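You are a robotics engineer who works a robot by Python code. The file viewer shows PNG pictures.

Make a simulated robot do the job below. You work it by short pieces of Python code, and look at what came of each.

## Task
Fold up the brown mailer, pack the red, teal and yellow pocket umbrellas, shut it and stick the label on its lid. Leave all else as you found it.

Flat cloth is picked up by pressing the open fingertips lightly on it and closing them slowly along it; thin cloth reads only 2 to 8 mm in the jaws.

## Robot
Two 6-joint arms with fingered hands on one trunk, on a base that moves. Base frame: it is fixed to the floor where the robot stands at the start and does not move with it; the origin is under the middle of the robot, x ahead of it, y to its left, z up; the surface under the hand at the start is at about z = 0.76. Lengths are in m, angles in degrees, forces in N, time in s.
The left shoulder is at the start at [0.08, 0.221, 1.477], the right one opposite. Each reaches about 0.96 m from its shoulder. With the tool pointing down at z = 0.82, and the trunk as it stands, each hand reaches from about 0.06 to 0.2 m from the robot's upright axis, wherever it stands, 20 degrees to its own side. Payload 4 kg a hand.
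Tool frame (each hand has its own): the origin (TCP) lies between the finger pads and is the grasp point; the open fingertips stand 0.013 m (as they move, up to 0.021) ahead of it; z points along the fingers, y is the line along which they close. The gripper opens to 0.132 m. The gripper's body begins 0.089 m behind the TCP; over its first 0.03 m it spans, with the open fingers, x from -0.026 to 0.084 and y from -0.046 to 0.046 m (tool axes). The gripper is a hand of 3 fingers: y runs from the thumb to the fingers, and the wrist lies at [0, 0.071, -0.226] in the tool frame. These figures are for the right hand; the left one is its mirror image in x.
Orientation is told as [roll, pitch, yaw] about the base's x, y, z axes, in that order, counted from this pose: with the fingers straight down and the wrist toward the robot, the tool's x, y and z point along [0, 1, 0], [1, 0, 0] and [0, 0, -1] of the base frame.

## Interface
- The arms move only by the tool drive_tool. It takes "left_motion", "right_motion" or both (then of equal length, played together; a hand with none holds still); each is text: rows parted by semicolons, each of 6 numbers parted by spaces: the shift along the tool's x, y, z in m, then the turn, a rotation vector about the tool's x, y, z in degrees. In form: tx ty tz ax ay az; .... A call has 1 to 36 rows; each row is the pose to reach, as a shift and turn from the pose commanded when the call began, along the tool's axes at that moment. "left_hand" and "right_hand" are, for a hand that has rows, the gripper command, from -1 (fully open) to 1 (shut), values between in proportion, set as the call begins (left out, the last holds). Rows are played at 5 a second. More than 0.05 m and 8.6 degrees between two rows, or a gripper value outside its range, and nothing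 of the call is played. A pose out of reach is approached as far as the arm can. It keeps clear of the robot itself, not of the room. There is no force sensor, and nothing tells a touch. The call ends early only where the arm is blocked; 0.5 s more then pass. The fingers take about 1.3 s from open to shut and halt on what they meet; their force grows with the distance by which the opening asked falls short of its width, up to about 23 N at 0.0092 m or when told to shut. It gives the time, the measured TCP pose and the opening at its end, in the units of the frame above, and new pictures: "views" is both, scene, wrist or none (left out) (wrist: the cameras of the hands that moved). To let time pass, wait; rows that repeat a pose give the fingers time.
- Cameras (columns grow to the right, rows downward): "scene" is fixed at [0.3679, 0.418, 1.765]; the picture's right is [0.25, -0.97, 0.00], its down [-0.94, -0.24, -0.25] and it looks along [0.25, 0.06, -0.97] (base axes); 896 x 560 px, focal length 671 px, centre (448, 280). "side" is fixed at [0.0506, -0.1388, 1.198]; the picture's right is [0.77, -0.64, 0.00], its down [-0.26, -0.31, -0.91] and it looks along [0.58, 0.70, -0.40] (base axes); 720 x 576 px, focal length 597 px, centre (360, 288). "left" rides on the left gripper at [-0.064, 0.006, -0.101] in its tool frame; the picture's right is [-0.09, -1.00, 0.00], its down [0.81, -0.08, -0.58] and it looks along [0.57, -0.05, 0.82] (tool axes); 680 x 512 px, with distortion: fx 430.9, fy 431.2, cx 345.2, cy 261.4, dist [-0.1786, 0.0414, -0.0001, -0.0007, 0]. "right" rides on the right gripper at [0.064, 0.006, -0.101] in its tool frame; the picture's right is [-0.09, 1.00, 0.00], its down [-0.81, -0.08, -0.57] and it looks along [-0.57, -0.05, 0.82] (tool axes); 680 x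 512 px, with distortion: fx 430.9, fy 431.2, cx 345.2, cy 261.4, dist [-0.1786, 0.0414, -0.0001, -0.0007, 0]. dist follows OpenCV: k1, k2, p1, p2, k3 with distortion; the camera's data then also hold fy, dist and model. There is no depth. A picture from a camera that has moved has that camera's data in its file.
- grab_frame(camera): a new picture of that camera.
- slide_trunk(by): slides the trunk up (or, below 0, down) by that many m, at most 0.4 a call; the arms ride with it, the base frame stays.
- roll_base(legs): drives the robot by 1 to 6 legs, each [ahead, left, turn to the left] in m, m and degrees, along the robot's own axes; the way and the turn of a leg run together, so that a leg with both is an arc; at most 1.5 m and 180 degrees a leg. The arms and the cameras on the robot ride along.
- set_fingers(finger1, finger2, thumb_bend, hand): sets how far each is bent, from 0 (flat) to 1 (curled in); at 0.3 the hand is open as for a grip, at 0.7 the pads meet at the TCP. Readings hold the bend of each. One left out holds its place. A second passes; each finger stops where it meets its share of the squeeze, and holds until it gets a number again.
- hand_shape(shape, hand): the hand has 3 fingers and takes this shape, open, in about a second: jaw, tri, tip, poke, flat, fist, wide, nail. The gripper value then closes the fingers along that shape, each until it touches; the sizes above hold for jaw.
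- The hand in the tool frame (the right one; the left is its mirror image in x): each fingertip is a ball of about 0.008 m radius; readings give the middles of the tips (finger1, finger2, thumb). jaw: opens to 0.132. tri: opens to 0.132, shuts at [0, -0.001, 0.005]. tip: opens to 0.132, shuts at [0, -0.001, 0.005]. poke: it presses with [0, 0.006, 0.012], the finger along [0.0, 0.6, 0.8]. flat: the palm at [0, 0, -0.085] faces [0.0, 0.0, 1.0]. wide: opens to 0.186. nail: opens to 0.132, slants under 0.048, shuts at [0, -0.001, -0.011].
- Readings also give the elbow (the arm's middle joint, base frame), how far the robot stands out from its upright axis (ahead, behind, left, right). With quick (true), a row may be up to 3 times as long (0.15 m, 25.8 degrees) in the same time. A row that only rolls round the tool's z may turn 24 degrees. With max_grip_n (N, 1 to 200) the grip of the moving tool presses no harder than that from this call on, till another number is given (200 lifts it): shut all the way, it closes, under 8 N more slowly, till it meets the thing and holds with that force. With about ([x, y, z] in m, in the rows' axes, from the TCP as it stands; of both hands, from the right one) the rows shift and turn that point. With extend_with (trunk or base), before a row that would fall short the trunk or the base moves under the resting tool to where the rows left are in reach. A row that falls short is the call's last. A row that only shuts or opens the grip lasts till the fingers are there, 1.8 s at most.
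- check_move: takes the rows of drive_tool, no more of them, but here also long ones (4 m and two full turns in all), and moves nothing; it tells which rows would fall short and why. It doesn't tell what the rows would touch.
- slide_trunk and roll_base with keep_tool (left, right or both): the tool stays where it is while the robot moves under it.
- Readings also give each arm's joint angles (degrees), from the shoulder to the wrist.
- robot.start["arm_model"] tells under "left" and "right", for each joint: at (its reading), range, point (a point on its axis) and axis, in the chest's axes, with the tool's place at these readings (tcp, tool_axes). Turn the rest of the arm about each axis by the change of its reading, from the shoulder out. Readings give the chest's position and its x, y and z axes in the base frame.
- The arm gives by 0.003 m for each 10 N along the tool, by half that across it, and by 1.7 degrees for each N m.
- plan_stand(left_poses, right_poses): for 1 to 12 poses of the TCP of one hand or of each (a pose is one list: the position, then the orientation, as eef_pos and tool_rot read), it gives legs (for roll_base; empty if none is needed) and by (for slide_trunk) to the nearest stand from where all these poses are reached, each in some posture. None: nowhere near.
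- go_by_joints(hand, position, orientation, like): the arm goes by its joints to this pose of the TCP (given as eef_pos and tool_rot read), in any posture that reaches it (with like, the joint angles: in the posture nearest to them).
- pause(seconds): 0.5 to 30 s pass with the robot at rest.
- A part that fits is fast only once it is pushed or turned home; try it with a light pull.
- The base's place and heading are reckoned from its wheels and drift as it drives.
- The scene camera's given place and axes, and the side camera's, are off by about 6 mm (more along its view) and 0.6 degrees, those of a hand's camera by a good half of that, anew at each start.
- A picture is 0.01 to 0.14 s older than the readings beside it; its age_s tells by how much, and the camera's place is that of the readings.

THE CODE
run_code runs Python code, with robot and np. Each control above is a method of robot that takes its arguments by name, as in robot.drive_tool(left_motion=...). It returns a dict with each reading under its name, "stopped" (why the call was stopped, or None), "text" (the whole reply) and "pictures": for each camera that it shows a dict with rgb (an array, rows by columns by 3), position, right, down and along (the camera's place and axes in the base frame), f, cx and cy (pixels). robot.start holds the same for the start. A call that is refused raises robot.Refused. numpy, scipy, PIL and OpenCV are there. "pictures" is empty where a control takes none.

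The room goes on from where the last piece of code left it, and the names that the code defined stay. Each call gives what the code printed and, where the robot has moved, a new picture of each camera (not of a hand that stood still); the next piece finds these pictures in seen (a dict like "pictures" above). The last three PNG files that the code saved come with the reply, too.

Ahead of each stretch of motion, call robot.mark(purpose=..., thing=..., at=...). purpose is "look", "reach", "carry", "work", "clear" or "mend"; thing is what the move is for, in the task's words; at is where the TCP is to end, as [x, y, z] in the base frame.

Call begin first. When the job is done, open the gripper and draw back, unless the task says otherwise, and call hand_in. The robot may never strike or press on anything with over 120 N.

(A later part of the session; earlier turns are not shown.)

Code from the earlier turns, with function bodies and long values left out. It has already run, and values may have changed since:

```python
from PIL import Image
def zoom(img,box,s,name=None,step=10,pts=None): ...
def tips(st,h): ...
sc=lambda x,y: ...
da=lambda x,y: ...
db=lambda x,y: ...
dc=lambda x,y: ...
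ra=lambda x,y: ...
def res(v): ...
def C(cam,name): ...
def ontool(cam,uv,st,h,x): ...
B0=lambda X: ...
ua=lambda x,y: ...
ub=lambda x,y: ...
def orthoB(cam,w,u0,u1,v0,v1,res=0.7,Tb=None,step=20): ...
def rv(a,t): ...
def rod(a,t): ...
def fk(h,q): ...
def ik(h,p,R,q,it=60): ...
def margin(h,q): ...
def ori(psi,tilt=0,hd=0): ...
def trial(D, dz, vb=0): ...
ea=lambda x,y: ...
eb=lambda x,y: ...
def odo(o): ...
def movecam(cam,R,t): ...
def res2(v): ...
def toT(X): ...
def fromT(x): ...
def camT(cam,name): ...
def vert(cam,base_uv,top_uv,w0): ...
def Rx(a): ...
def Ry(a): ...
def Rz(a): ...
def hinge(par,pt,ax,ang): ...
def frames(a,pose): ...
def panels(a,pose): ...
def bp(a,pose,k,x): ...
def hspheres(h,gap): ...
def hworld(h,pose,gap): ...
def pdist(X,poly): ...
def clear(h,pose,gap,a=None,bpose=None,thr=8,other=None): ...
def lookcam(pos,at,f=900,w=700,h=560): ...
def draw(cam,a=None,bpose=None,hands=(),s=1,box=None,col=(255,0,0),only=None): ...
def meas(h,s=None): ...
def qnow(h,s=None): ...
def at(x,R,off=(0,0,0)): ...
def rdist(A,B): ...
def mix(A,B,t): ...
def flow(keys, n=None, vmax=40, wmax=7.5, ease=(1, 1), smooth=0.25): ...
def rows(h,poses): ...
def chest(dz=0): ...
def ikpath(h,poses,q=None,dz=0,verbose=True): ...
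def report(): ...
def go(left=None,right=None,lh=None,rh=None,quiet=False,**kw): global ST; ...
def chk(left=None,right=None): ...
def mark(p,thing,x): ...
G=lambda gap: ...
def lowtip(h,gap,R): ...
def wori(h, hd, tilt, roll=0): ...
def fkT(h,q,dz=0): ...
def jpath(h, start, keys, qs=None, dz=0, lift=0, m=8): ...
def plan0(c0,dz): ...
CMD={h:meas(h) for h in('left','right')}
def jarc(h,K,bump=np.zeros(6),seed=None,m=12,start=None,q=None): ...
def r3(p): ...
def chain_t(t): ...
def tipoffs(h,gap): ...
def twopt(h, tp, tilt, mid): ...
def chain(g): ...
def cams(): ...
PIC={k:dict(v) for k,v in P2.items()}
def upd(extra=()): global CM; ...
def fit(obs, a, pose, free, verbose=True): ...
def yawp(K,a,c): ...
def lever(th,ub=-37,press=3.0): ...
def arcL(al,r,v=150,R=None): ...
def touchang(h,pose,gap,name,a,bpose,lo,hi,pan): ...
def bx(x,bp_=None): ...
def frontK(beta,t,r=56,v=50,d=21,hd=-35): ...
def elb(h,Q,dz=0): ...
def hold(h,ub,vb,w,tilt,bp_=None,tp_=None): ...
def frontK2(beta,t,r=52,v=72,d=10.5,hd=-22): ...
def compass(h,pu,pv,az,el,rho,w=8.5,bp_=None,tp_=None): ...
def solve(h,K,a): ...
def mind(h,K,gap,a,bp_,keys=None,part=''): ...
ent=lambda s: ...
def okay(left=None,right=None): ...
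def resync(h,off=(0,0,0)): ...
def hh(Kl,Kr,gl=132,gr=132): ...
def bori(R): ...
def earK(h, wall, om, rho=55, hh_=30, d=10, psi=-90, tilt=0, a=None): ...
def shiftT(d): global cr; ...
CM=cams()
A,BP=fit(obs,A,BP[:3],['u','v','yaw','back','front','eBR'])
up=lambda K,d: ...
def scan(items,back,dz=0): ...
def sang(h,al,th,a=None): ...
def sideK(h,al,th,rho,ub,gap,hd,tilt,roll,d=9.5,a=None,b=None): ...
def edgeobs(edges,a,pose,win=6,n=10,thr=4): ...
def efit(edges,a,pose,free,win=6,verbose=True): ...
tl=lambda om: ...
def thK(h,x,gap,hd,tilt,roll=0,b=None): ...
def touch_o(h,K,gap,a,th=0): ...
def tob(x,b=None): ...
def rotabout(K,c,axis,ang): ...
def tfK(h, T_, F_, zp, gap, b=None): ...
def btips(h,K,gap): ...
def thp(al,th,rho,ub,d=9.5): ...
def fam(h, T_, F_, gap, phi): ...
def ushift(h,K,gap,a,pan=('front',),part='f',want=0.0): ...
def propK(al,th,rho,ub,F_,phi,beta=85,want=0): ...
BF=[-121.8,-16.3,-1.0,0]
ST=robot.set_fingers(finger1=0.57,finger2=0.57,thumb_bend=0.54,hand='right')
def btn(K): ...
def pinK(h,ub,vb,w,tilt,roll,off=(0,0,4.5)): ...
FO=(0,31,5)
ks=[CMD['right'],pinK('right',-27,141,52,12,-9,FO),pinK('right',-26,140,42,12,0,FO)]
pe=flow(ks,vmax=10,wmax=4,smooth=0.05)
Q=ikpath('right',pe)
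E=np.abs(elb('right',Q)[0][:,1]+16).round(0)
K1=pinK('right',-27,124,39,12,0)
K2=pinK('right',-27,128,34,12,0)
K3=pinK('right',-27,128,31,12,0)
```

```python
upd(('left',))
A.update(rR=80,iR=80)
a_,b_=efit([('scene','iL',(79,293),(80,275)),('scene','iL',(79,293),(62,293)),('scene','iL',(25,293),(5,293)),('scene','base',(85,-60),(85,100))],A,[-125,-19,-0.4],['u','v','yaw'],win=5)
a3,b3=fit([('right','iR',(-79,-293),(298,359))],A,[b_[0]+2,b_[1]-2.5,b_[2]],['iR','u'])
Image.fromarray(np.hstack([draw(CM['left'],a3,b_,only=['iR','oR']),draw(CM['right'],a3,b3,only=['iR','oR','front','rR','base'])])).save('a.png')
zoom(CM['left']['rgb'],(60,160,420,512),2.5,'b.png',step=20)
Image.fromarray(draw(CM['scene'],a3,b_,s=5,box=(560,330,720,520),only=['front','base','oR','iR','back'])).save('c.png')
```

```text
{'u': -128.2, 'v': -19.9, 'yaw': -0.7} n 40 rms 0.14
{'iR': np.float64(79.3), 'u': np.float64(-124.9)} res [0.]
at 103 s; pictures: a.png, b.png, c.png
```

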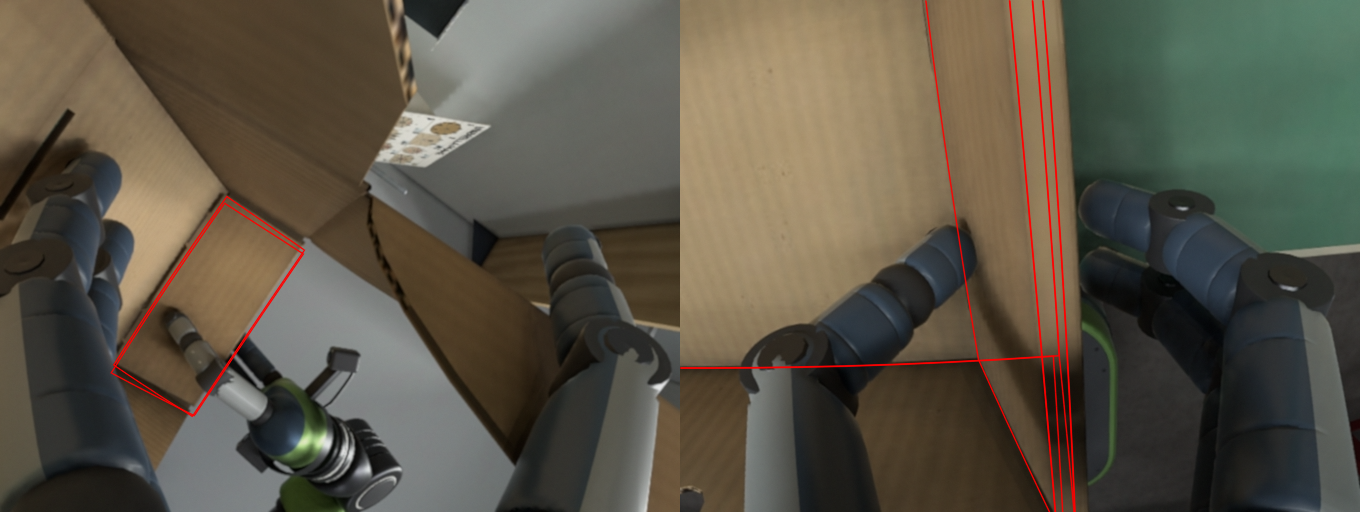

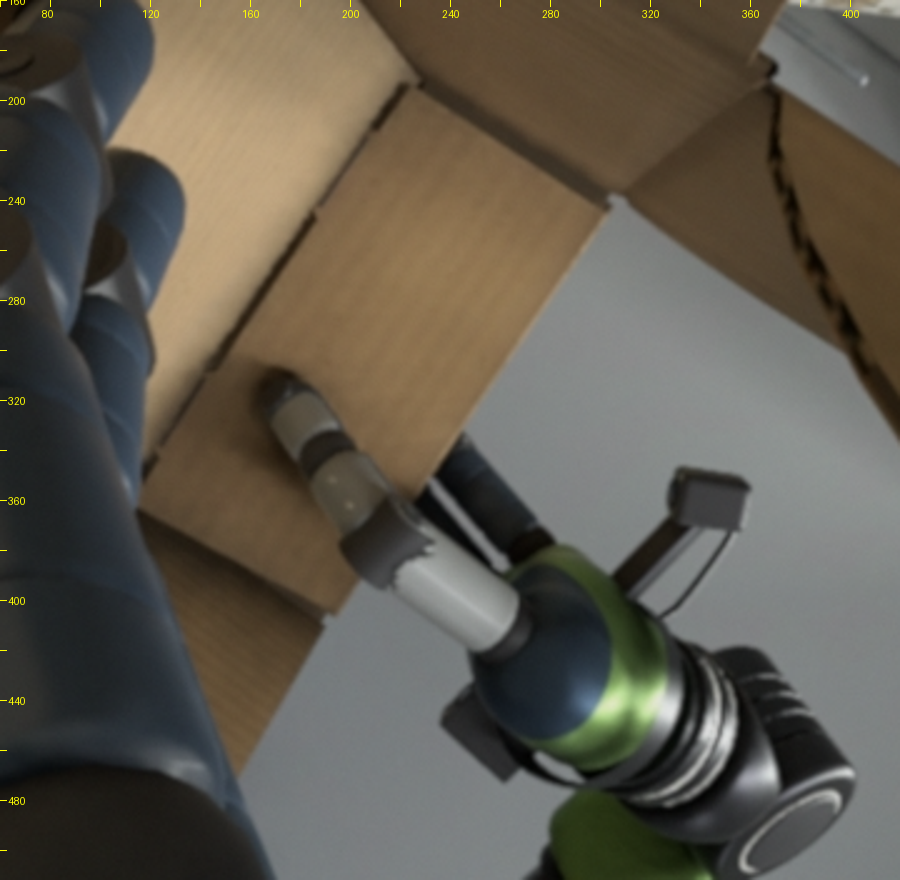

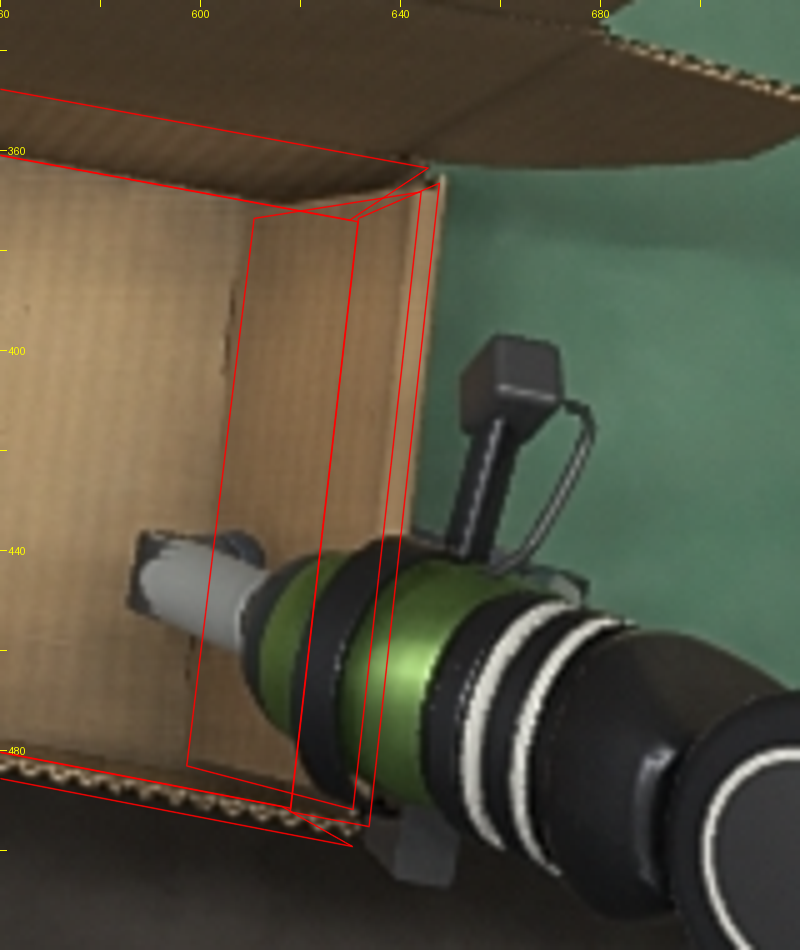

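```python
BF=[-125,-22,-0.7,0]; BP=[-128,-20,-0.7,0]; A.update(front=88)
K1=pinK('right',-24,127.5,30,12,0)
print(K1[0],CMD['right'][0])
mark('work','right inner wall of the mailer',K1[0])
go(right=[K1]*5,rh=1,max_grip_n=200); print(ST['right_bend'],[tob(x).round(1) for x in toT(tips(ST,'right'))]); print(ST['text'][-400:])
```

```text
[-151.49140926 -149.18584635   34.4016642 ] [-151.96525591 -143.79296149   35.4016642 ]
left tcp [-47.   91.6  81. ] off [ 1.1 -2.3  8.9] rot off 1.6 gap 131.8 q [  9.  15.  54. 131. -63.  78.] tips [[-71.4, 88.0, 10.4], [-89.5, 74.5, 21.1], [-8.2, 94.6, 145.2]]
right tcp [-149.5 -147.7   35.5] off [2.  1.5 1.1] rot off 0.4 gap 23.3 q [ -3.   9.  93.  40. -88.  92.] tips [[-137.0, -163.5, 34.3], [-160.5, -163.3, 29.2], [-148.6, -128.0, 32.4]]
t 104.3 stopped None chest z 1.3459
[0.66, 0.65, 0.63] [array([ -10.2, -141.6,   34.3]), array([ -33.8, -141.7,   29.2]), array([ -22.3, -106.3,   32.4])]
0, 9.4, 0.0, 92.6, 39.7, -87.8, 92.1]
right_elbow: [0.063, 0.0545, 0.9843]
right joints allow a turn about the tool's z of: [70.0, -50.0]
trunk travel left (down, up): [-0.599, 0.241]
robot x, y, heading: [-0.1293, 0.2606, 3.1]
stands out: [0.724, 0.29, 0.358, 0.295]
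chest position: [-0.1262, 0.2616, 1.3459]
chest axes: [[0.9984, 0.0559, -0.0018], [-0.0559, 0.9984, -0.0006], [0.0017, 0.0007, 1.0]]
at 104 s; pictures: scene, right, side
```

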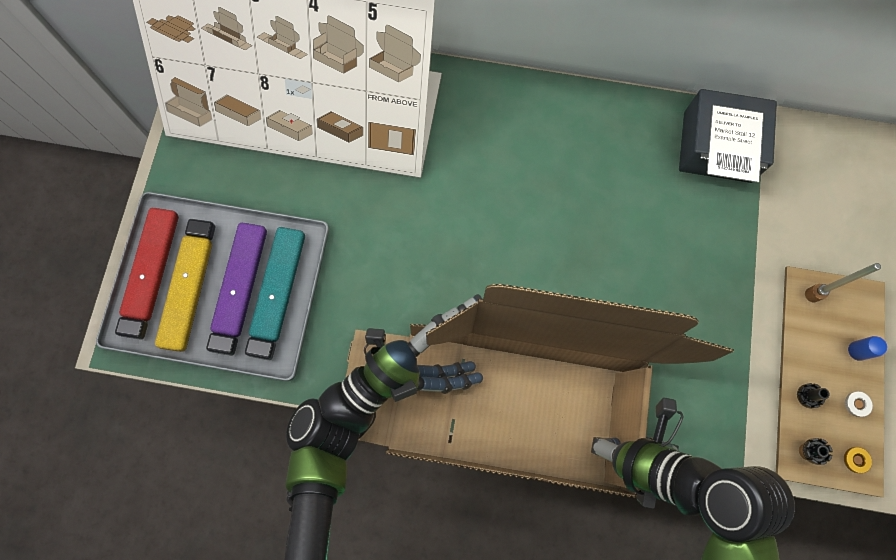

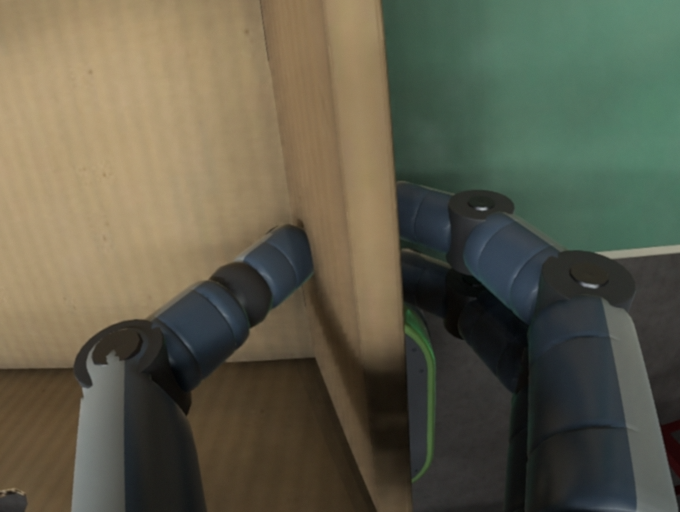

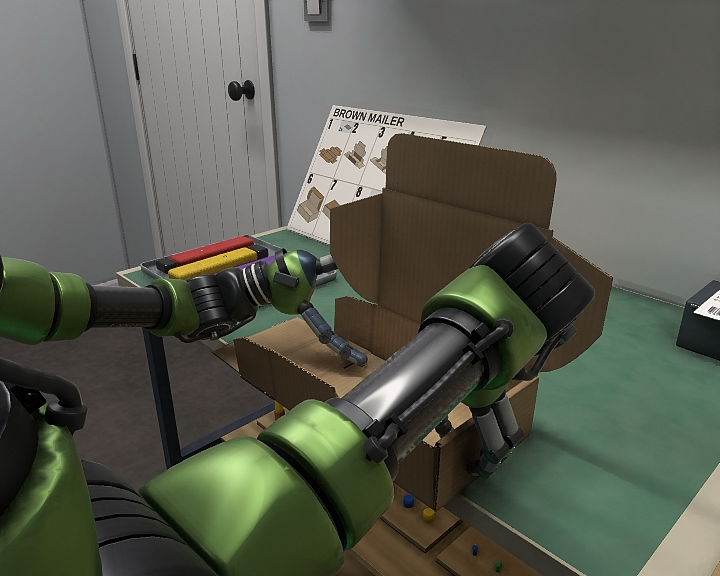

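```python
upd(('left',))
print(ST['right_fingertips'])
a_,b_=efit([('scene','iL',(79,293),(80,275)),('scene','iL',(79,293),(62,293)),('scene','iL',(25,293),(5,293)),('scene','base',(85,-60),(85,100))],A,[-131,-26,-0.4],['u','v','yaw'],win=5)
zoom(CM['left']['rgb'],(100,170,330,420),4,'a.png',step=20)
zoom(CM['right']['rgb'],(200,0,460,512),2,'b.png',step=20)
zoom(CM['scene']['rgb'],(580,350,680,450),8,'c.png',step=10)
```

```text
[[0.0123, 0.0156, 0.0038], [-0.0118, 0.0158, 0.0038], [-0.0001, -0.0197, 0.0033]]
{'u': -129.1, 'v': -25.5, 'yaw': -0.1} n 39 rms 0.78
at 104 s; pictures: a.png, b.png, c.png
```

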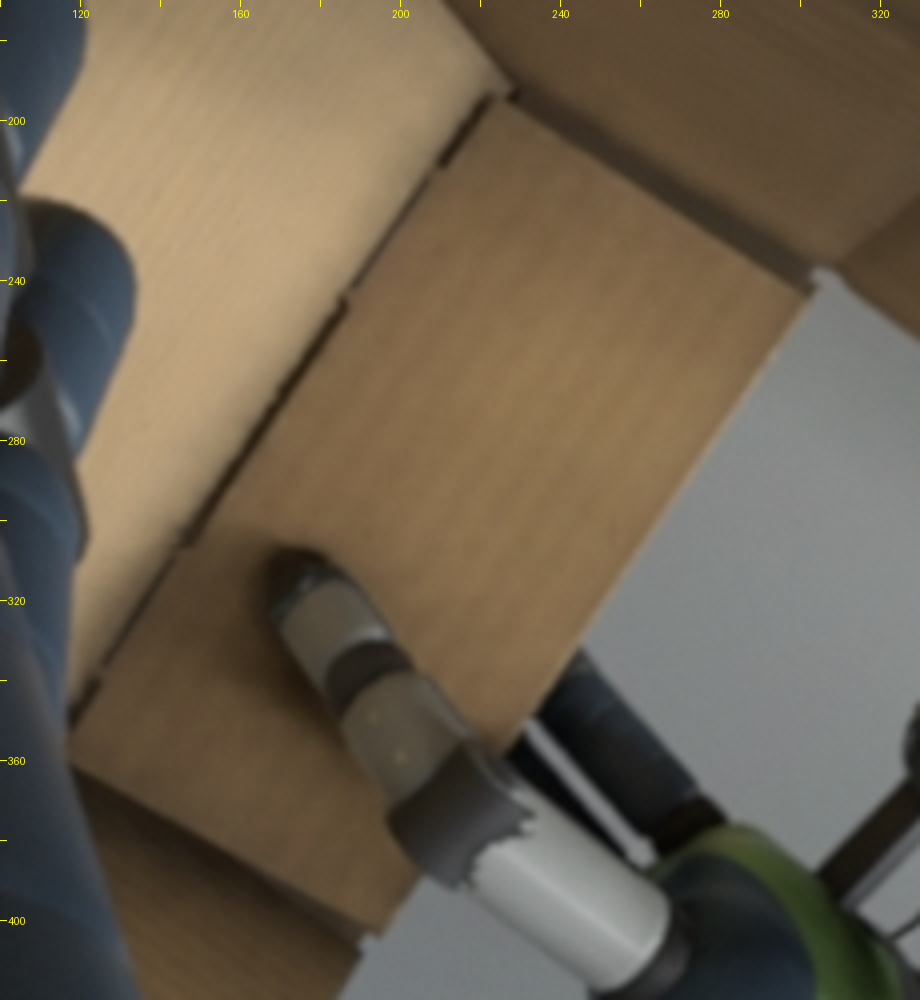

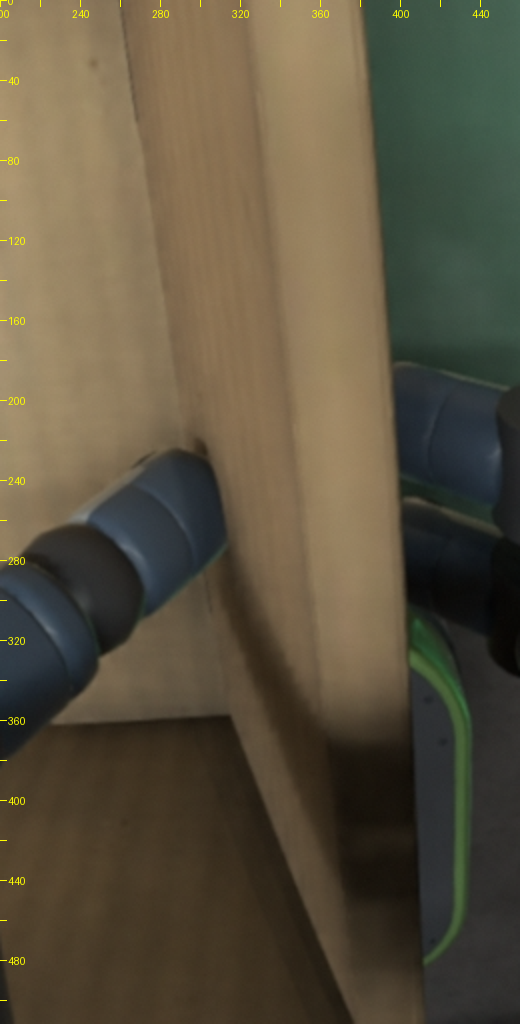

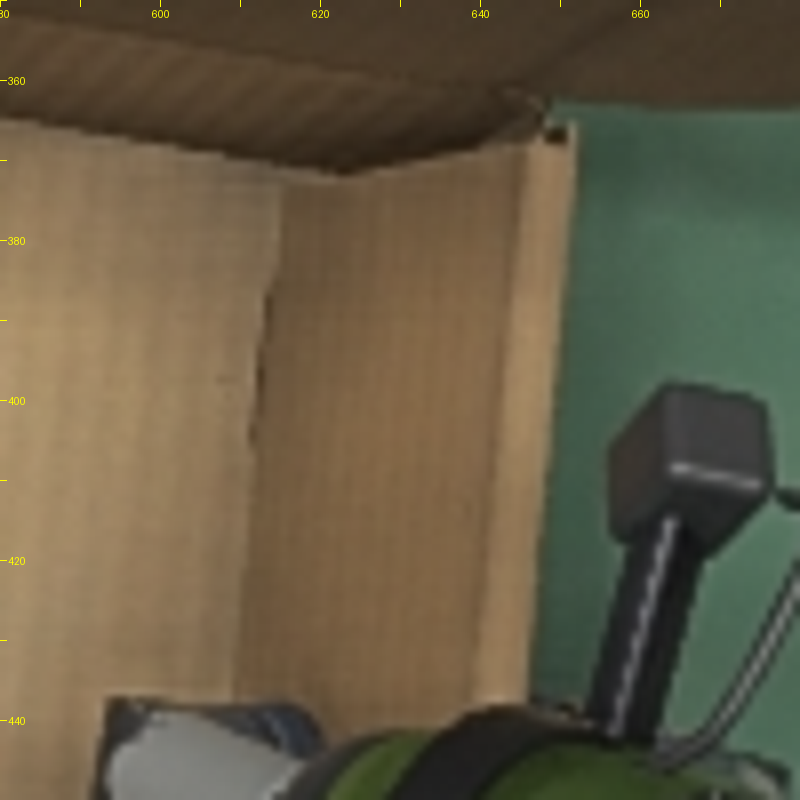

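```python
mark('work','right inner wall of the mailer',CMD['right'][0])
ST=robot.set_fingers(finger1=0.74,finger2=0.74,thumb_bend=0.76,hand='right')
report(); print(ST['right_bend'],ST['right_fingertips']); print([tob(x).round(1) for x in toT(tips(ST,'right'))]); print(ST['text'][:100],ST['text'][-200:])
PIC['left']=dict(robot.grab_frame(camera='left')['pictures']['left']); zoom(PIC['left']['rgb'],(100,170,330,420),4,'a.png',step=20)
```

```text
left tcp [-47.2  91.5  81. ] off [ 0.9 -2.4  8.9] rot off 1.5 gap 131.8 q [  9.  15.  54. 131. -63.  78.] tips [[-73.1, 88.0, 10.3], [-89.6, 74.4, 21.1], [-8.5, 94.5, 145.3]]
right tcp [-150.4 -147.6   37.3] off [1.1 1.6 2.9] rot off 0.8 gap 22.0 q [ -3.  10.  93.  40. -88.  92.] tips [[-137.7, -164.2, 33.4], [-162.2, -163.3, 29.4], [-148.6, -128.1, 31.8]]
t 105.3 stopped None chest z 1.3463
[0.65, 0.65, 0.66] [[0.0119, 0.0164, 0.0064], [-0.0129, 0.016, 0.0051], [0.0002, -0.0195, 0.0059]]
[array([ -11. , -142.3,   33.4]), array([ -35.5, -141.8,   29.4]), array([ -22.3, -106.4,   31.8])]
time: 105.3
left_eef_pos: [0.5327, 0.4135, 0.8428]
left_tool_rot: [63.7, 59.9, -166.1]
left_finger_g ding: [-0.1293, 0.2606, 3.1]
stands out: [0.724, 0.29, 0.358, 0.295]
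chest position: [-0.1275, 0.2609, 1.3463]
chest axes: [[0.9984, 0.0558, -0.0011], [-0.0558, 0.9984, -0.0005], [0.001, 0.0006, 1.0]]
at 105 s; pictures: scene, side, a.png
```

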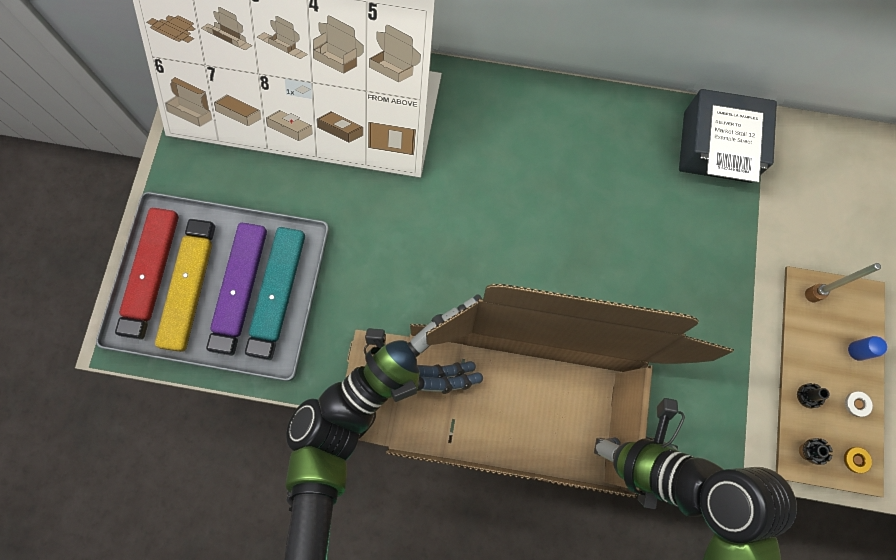

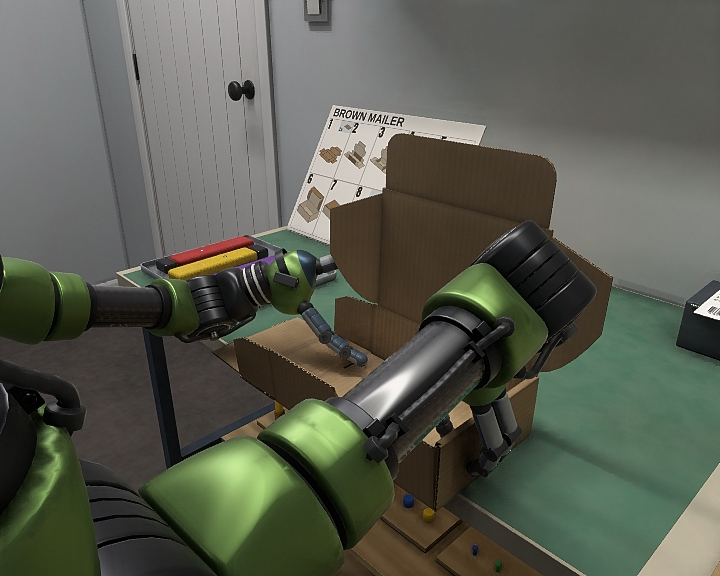

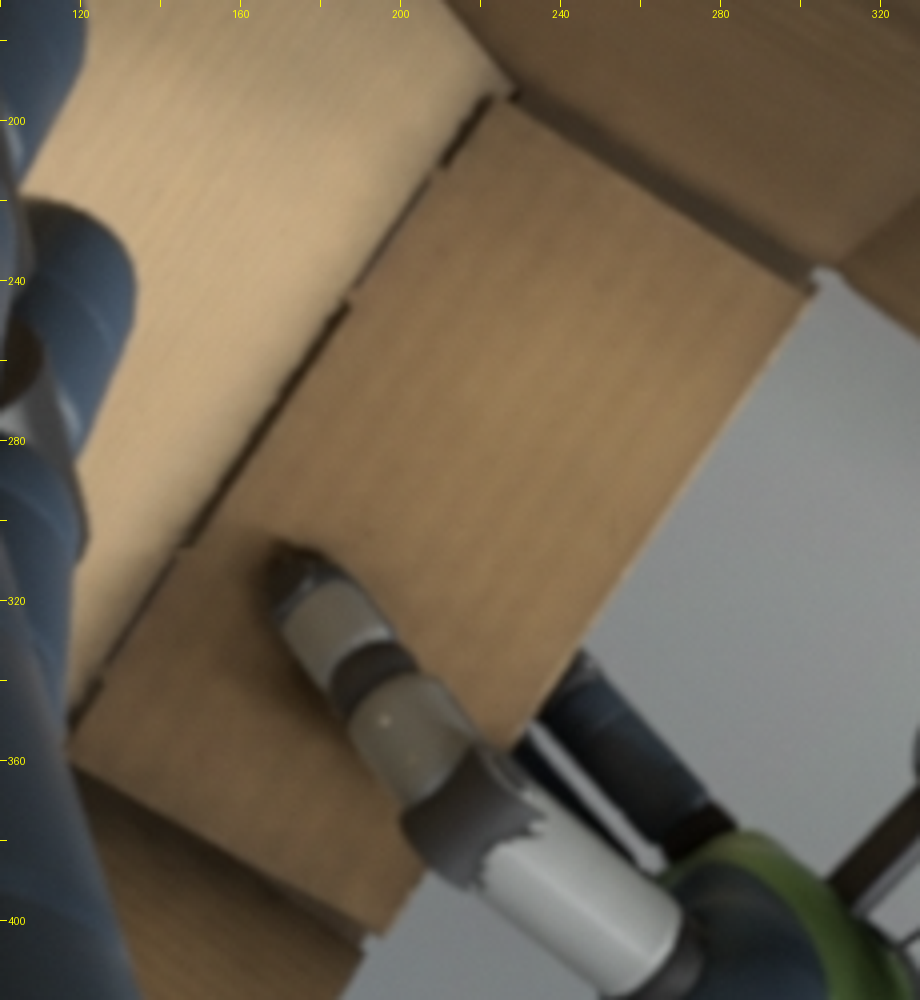

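```python
BF=[-126.5,-27,-0.2,0]; BP=[-129.1,-25.5,-0.2,0]
c=CMD['right'][0]+CMD['right'][1]@[0,12,5]; ub_=Rz(BF[2])@[1,0,0]
K=rotabout(CMD['right'],c,ub_,12); K=(K[0]+[0,0,2],K[1])
print(btn(CMD['right']),btn(K))
pe=flow([CMD['right'],K],n=4)
mark('work','right inner wall of the mailer',K[0])
go(right=pe); print(ST['right_bend'],ST['right_fingertips']); print([tob(x).round(1) for x in toT(tips(ST,'right'))])
PIC['left']=dict(robot.grab_frame(camera='left')['pictures']['left']); zoom(PIC['left']['rgb'],(100,170,330,420),4,'a.png',step=20)
```

```text
[[-12.0, -139.0, 31.0], [-36.0, -138.0, 27.0], [-23.0, -103.0, 29.0]] [[-12.0, -139.0, 32.0], [-36.0, -138.0, 28.0], [-23.0, -103.0, 37.0]]
left tcp [-46.7  91.6  81.2] off [ 1.4 -2.3  9.1] rot off 1.5 gap 131.9 q [  9.  15.  54. 131. -63.  78.] tips [[-72.8, 88.1, 10.6], [-89.2, 74.5, 21.3], [-7.8, 94.5, 145.4]]
right tcp [-149.1 -150.6   38.2] off [ 2.4 -0.2 -0.6] rot off 0.4 gap 20.5 q [  3.  10.  90.  52. -89.  88.] tips [[-136.3, -163.8, 31.8], [-159.5, -163.3, 26.8], [-147.7, -129.2, 35.8]]
t 106.7 stopped None chest z 1.3468
[0.66, 0.66, 0.67] [[0.0119, 0.0141, 0.0063], [-0.0118, 0.0148, 0.0063], [-0.0002, -0.0205, 0.0068]]
[array([  -9.3, -136.9,   31.8]), array([ -32.5, -136.4,   26.8]), array([ -20.9, -102.3,   35.8])]
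at 107 s; pictures: scene, right, side, a.png
```

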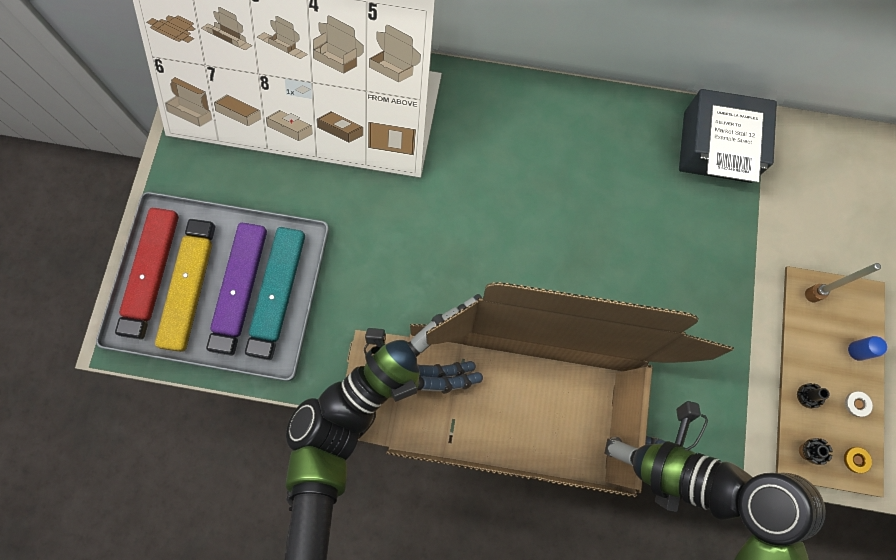

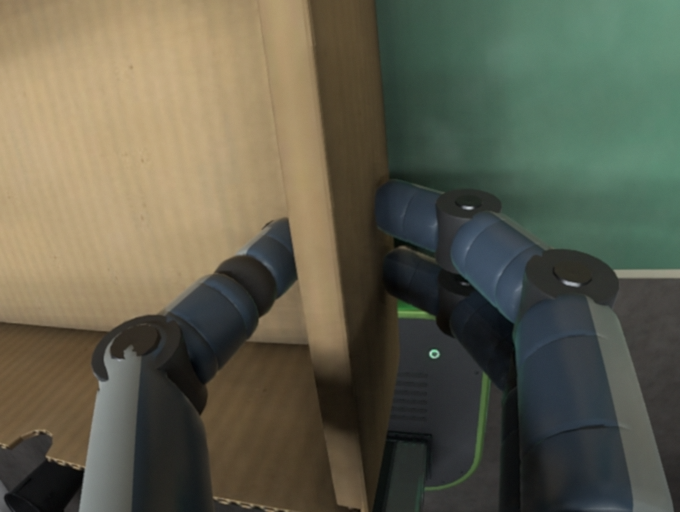

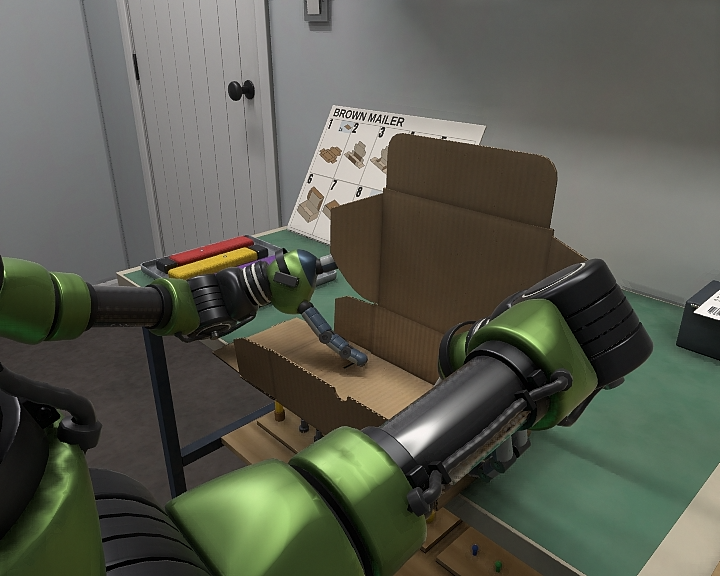

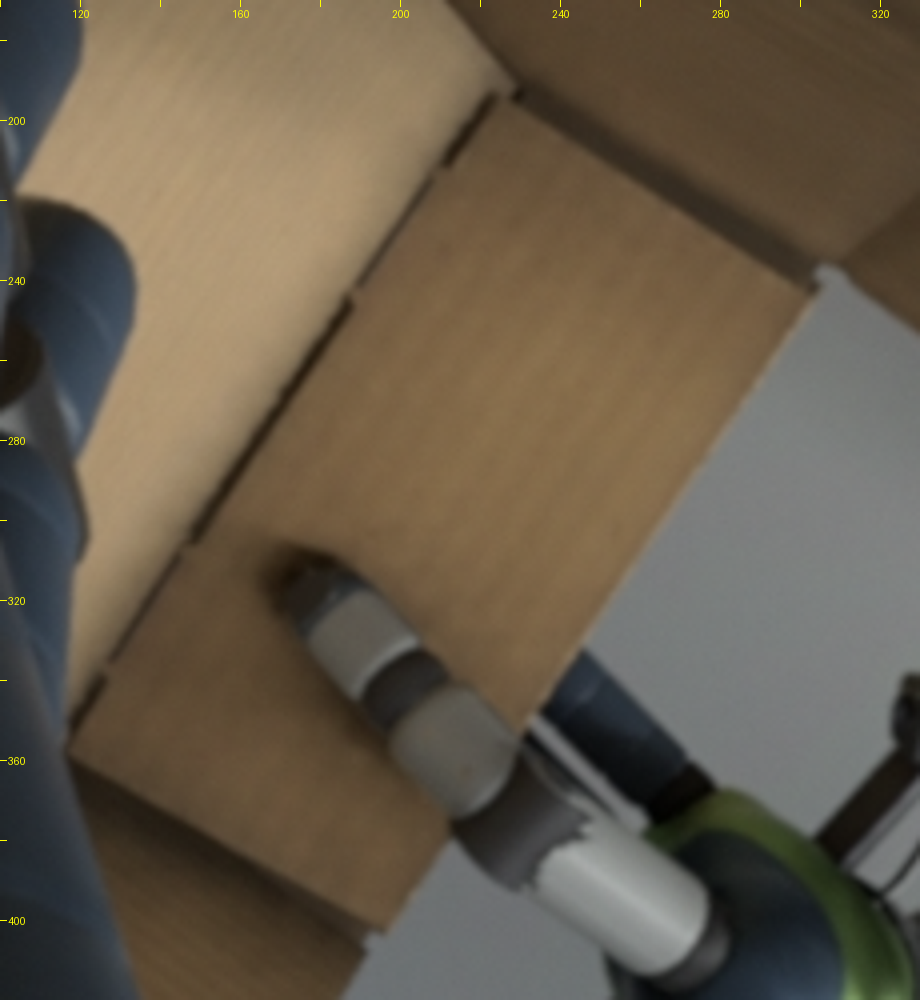

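```python
upd(('left',))
a_,b_=efit([('scene','iL',(79,293),(80,275)),('scene','iL',(79,293),(62,293)),('scene','iL',(25,293),(5,293)),('scene','base',(85,-60),(85,100))],A,BP,['u','v','yaw'],win=4)
A.update(rR=82,iR=82)
GR=33
fo=(tipoffs('right',GR)[0]+tipoffs('right',GR)[1])/2
for tilt,roll in((12,15),(12,22),(5,22),(0,22),(20,22)):
    K=pinK('right',-20,138,13+49*np.sin(np.radians(roll)),tilt,roll,fo)
    q=ikpath('right',[K],verbose=False); print(tilt,roll,btips('right',K,GR),q.round(0),np.abs(elb('right',q)[0][:,1]+16).round(0),clear('right',K,GR,A,BF,8,other=(CMD['left'],132)))
```

```text
{'u': -128.6, 'v': -25.6, 'yaw': 0.1} n 40 rms 0.72
12 15 [[-9.0, -135.0, 28.0], [-31.0, -141.0, 23.0], [-33.0, -90.0, 24.0]] [[ -5.  12.  88.  38. -96.  81.]] [215.] eFR/f1tip:1 eFR/f1:3 eFR/f2tip:6 oR/f1tip:-5 oR/f1:-3 oR/f2tip:1 oR/f2:3
12 22 [[-9.0, -134.0, 34.0], [-31.0, -142.0, 29.0], [-38.0, -92.0, 28.0]] [[  -5.   13.   88.   38. -101.   76.]] [214.] eFR/f1tip:-1 eFR/f1:2 eFR/f2tip:8 oR/f1tip:-7 oR/f1:-4 oR/f2tip:2 oR/f2:5
5 22 [[-9.0, -134.0, 32.0], [-31.0, -142.0, 30.0], [-39.0, -92.0, 30.0]] [[  -4.   18.   82.   39. -106.   79.]] [213.] eFR/f1tip:-1 eFR/f1:2 eFR/f2tip:8 oR/f1tip:-7 oR/f1:-4 oR/f2tip:2 oR/f2:5
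0 22 [[-9.0, -134.0, 31.0], [-31.0, -142.0, 31.0], [-39.0, -92.0, 32.0]] [[  -4.   21.   77.   40. -108.   81.]] [212.] eFR/f1tip:-1 eFR/f1:2 eFR/f2tip:8 oR/f1tip:-7 oR/f1:-4 oR/f2tip:2 oR/f2:5
20 22 [[-10.0, -134.0, 35.0], [-30.0, -142.0, 28.0], [-38.0, -92.0, 26.0]] [[ -5.   8.  94.  36. -95.  71.]] [215.] eFR/f1tip:-1 eFR/f1:2 eFR/f2tip:8 oR/f1tip:-7 oR/f1:-4 oR/f2tip:2 oR/f2:5 iR/thtip:8
at 107 s; pictures: none, as the robot has not moved
```

```python
def pinK(h,ub,vb,w,tilt,lean,off=(0,0,4.5)):
    # astride a side wall; lean>0: thumb lower than the fingers
    s=1 if h=='left' else -1
    return at(bx([ub,s*vb,w]),Rz(BF[2])@Rx(s*lean)@wori(h,0,tilt,0),off)
BF=[-126.3,-26.5,0.0,0]
print(btn(CMD['right']))
for tilt,lean in((12,15),(12,22),(5,22),(20,22)):
    K=pinK('right',-20,139,13+49*np.sin(np.radians(lean)),tilt,lean,fo)
    q=ikpath('right',[K],verbose=False); print(tilt,lean,btips('right',K,GR),q.round(0),np.abs(elb('right',q)[0][:,1]+16).round(0),clear('right',K,GR,A,BF,8,other=(CMD['left'],132)))
```

```text
[[-12.0, -137.0, 32.0], [-36.0, -137.0, 27.0], [-24.0, -103.0, 37.0]]
12 15 [[-8.0, -138.0, 28.0], [-32.0, -140.0, 23.0], [-20.0, -91.0, 14.0]] [[-12.  12.  89.  23. -87.  97.]] [200.] base/thtip:3 base/th:6 eFR/f1tip:4 eFR/f2tip:5 eFR/f1:5 eFR/f2:6 oR/f1tip:-2 oR/f1:-1 oR/f2tip:0 oR/f2:1 rR/f2:2 rR/f1:3 iR/f2:5 iR/thtip:5 iR/f1:7 table/thtip:6
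12 22 [[-8.0, -138.0, 34.0], [-32.0, -140.0, 29.0], [-20.0, -93.0, 13.0]] [[-15.  13.  88.  15. -87.  99.]] [192.] base/thtip:3 base/th:6 eFR/f1tip:4 eFR/f1:5 eFR/f2tip:5 eFR/f2:6 oR/f1tip:-2 oR/f1:-1 oR/f2:0 oR/f2tip:0 rR/f2:0 rR/f1:2 iR/f2:3 iR/thtip:3 iR/f1:5 iR/th:8 table/thtip:6
5 22 [[-8.0, -139.0, 32.0], [-32.0, -139.0, 30.0], [-20.0, -93.0, 13.0]] [[-15.  17.  83.  16. -92. 103.]] [187.] base/thtip:3 base/th:6 eFR/f2tip:4 eFR/f1tip:4 eFR/f2:5 eFR/f1:5 oR/f1tip:-2 oR/f1:-1 oR/f2tip:-1 oR/f2:0 rR/f2:1 rR/f1:2 iR/thtip:3 iR/f2:4 iR/f1:5 iR/th:8 table/thtip:6
20 22 [[-9.0, -137.0, 35.0], [-31.0, -141.0, 28.0], [-20.0, -93.0, 13.0]] [[-16.   8.  93.  14. -81.  95.]] [199.] base/thtip:3 base/th:6 eFR/f1tip:3 eFR/f1:4 eFR/f2:5 eFR/f2tip:6 oR/f1tip:-3 oR/f1:-2 oR/f2:-2 oR/f2tip:0 rR/f2:-2 rR/f1:2 iR/f2:2 iR/thtip:3 iR/f1:4 iR/th:8 table/thtip:6
at 107 s; pictures: none, as the robot has not moved
```

```python
K=pinK('right',-20,141,13+49*np.sin(np.radians(15)),12,15,fo)
pe=flow([CMD['right'],K],vmax=12,wmax=7)
for k_ in pe: print(btips('right',k_,GR))
if okay(right=pe):
    mark('work','right inner wall of the mailer',K[0])
    go(right=pe,rh=G(GR)); print(ST['right_bend'],[tob(x).round(1) for x in toT(tips(ST,'right'))])
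    PIC['left']=dict(robot.grab_frame(camera='left')['pictures']['left']); zoom(PIC['left']['rgb'],(100,170,330,420),4,'a.png',step=20)
```

```text
[[-12.0, -147.0, 31.0], [-36.0, -146.0, 26.0], [-24.0, -98.0, 37.0]]
[[-12.0, -146.0, 31.0], [-35.0, -146.0, 26.0], [-23.0, -97.0, 33.0]]
[[-11.0, -145.0, 30.0], [-34.0, -145.0, 25.0], [-22.0, -95.0, 27.0]]
[[-9.0, -143.0, 29.0], [-33.0, -144.0, 24.0], [-21.0, -94.0, 21.0]]
[[-9.0, -141.0, 28.0], [-32.0, -142.0, 24.0], [-21.0, -93.0, 16.0]]
[[-8.0, -140.0, 28.0], [-32.0, -142.0, 23.0], [-20.0, -93.0, 14.0]]
left tcp [-46.8  91.5  80.8] off [ 1.3 -2.4  8.7] rot off 1.4 gap 131.6 q [  9.  15.  54. 131. -63.  78.] tips [[-72.7, 87.9, 10.1], [-89.2, 74.3, 20.9], [-8.1, 94.5, 145.1]]
right tcp [-146.3 -141.    25.5] off [1.  1.3 1.7] rot off 0.3 gap 36.2 q [-11.  11.  90.  23. -87.  97.] tips [[-133.5, -164.9, 28.8], [-157.5, -164.7, 23.7], [-146.1, -115.1, 15.7]]
t 108.8 stopped None chest z 1.3468
[0.61, 0.61, 0.58] [array([  -7.2, -138.4,   28.8]), array([ -31.2, -138.2,   23.7]), array([-19.8, -88.6,  15.7])]
at 109 s; pictures: scene, right, side, a.png
```

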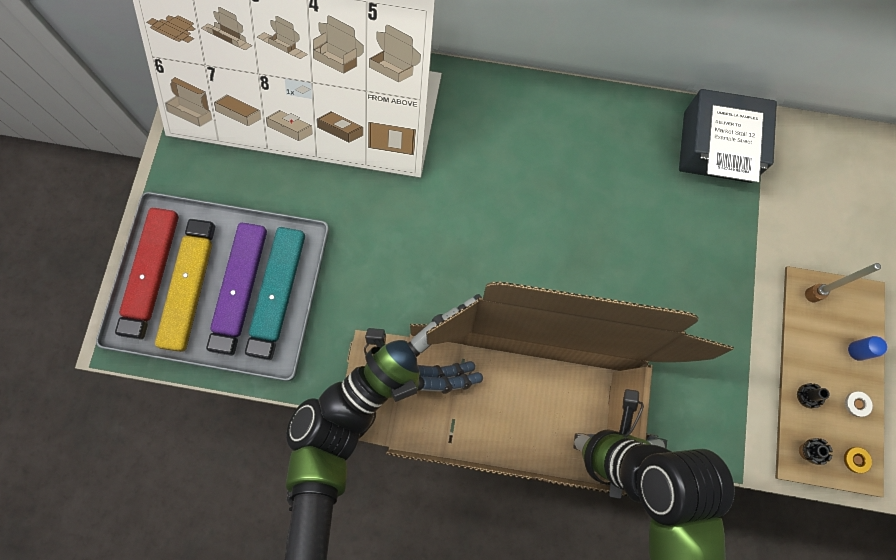

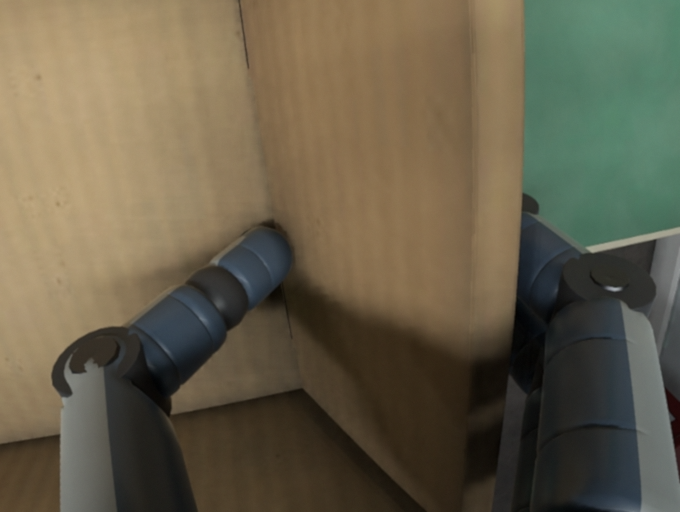

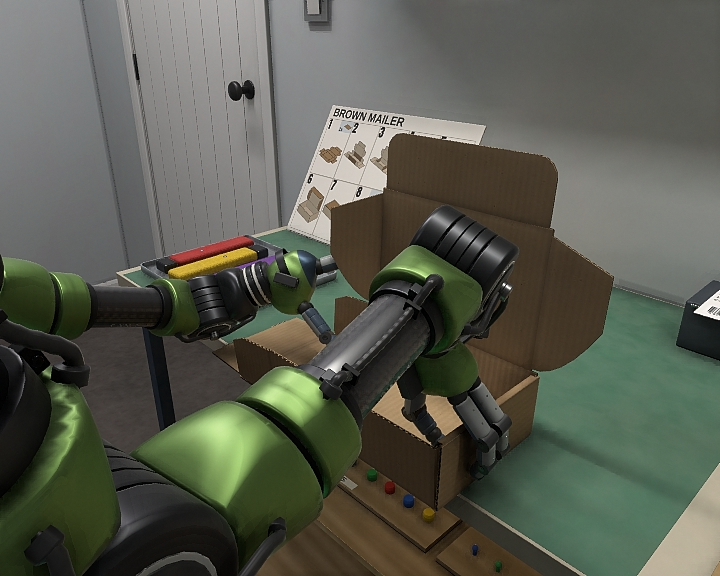

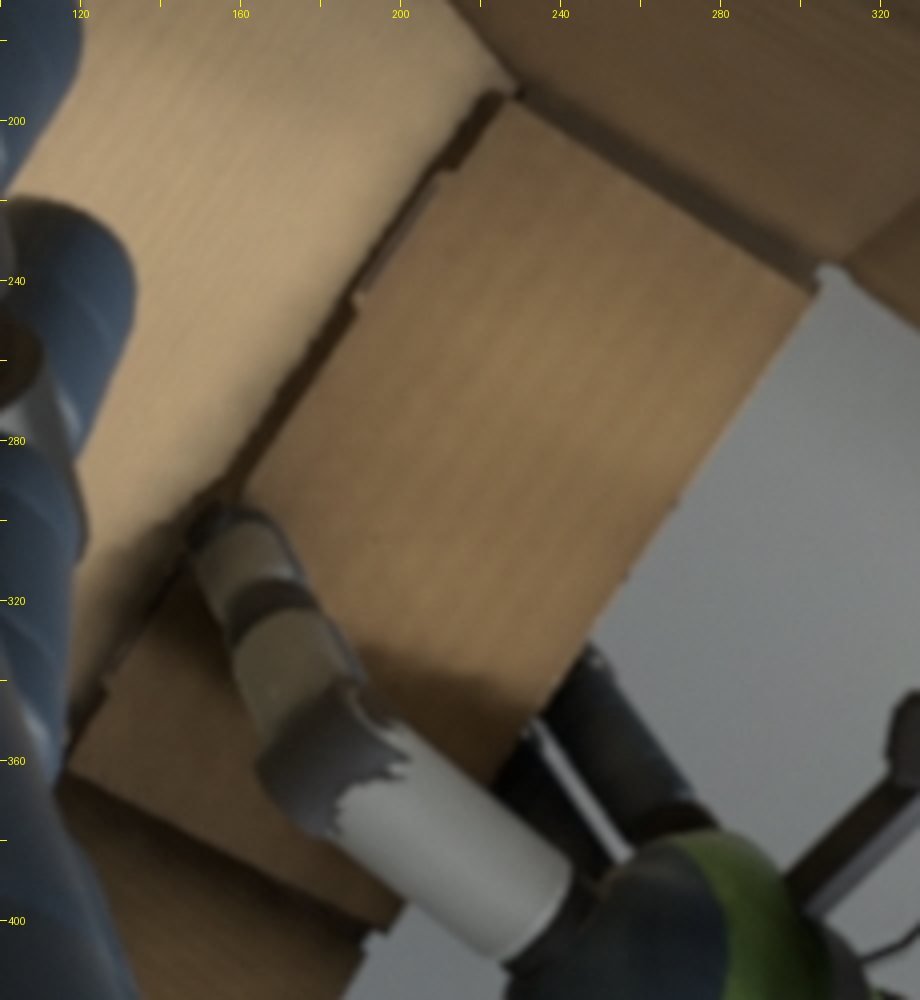

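```python
K1=pinK('right',-20,121,21,12,15); K2=pinK('right',-20,122,22,12,9)
print(tob(CMD['right'][0]+CMD['right'][1]@[0,0,4.5]))
mark('work','right inner wall of the mailer',K2[0])
go(right=[mix(CMD['right'],K1,.6),K1,K1,mix(K1,K2,.5),K2,K2],rh=1); print(ST['right_bend'],ST['right_fingertips'],[tob(x).round(1) for x in toT(tips(ST,'right'))])
PIC['left']=dict(robot.grab_frame(camera='left')['pictures']['left']); zoom(PIC['left']['rgb'],(100,170,330,420),4,'a.png',step=20)
```

```text
[ -20.06237351 -116.96909054   19.5468663 ]
left tcp [-46.7  92.4  80.8] off [ 1.4 -1.5  8.7] rot off 1.5 gap 130.2 q [  9.  15.  54. 131. -63.  78.] tips [[-72.8, 89.2, 10.2], [-89.2, 75.5, 20.9], [-8.9, 96.2, 145.3]]
right tcp [-146.4 -148.9   26.6] off [ 0.8 -1.1  0.3] rot off 0.5 gap 20.6 q [ -8.  11.  91.  29. -87.  94.] tips [[-133.9, -163.1, 27.4], [-156.9, -162.9, 23.8], [-146.1, -134.1, 24.2]]
t 110.7 stopped None chest z 1.3468
[0.67, 0.68, 0.64] [[0.012, 0.014, 0.0041], [-0.0112, 0.0134, 0.0028], [0.0002, -0.015, 0.0001]] [array([  -7.6, -136.6,   27.4]), array([ -30.6, -136.4,   23.8]), array([ -19.8, -107.6,   24.2])]
at 111 s; pictures: scene, right, side, a.png
```

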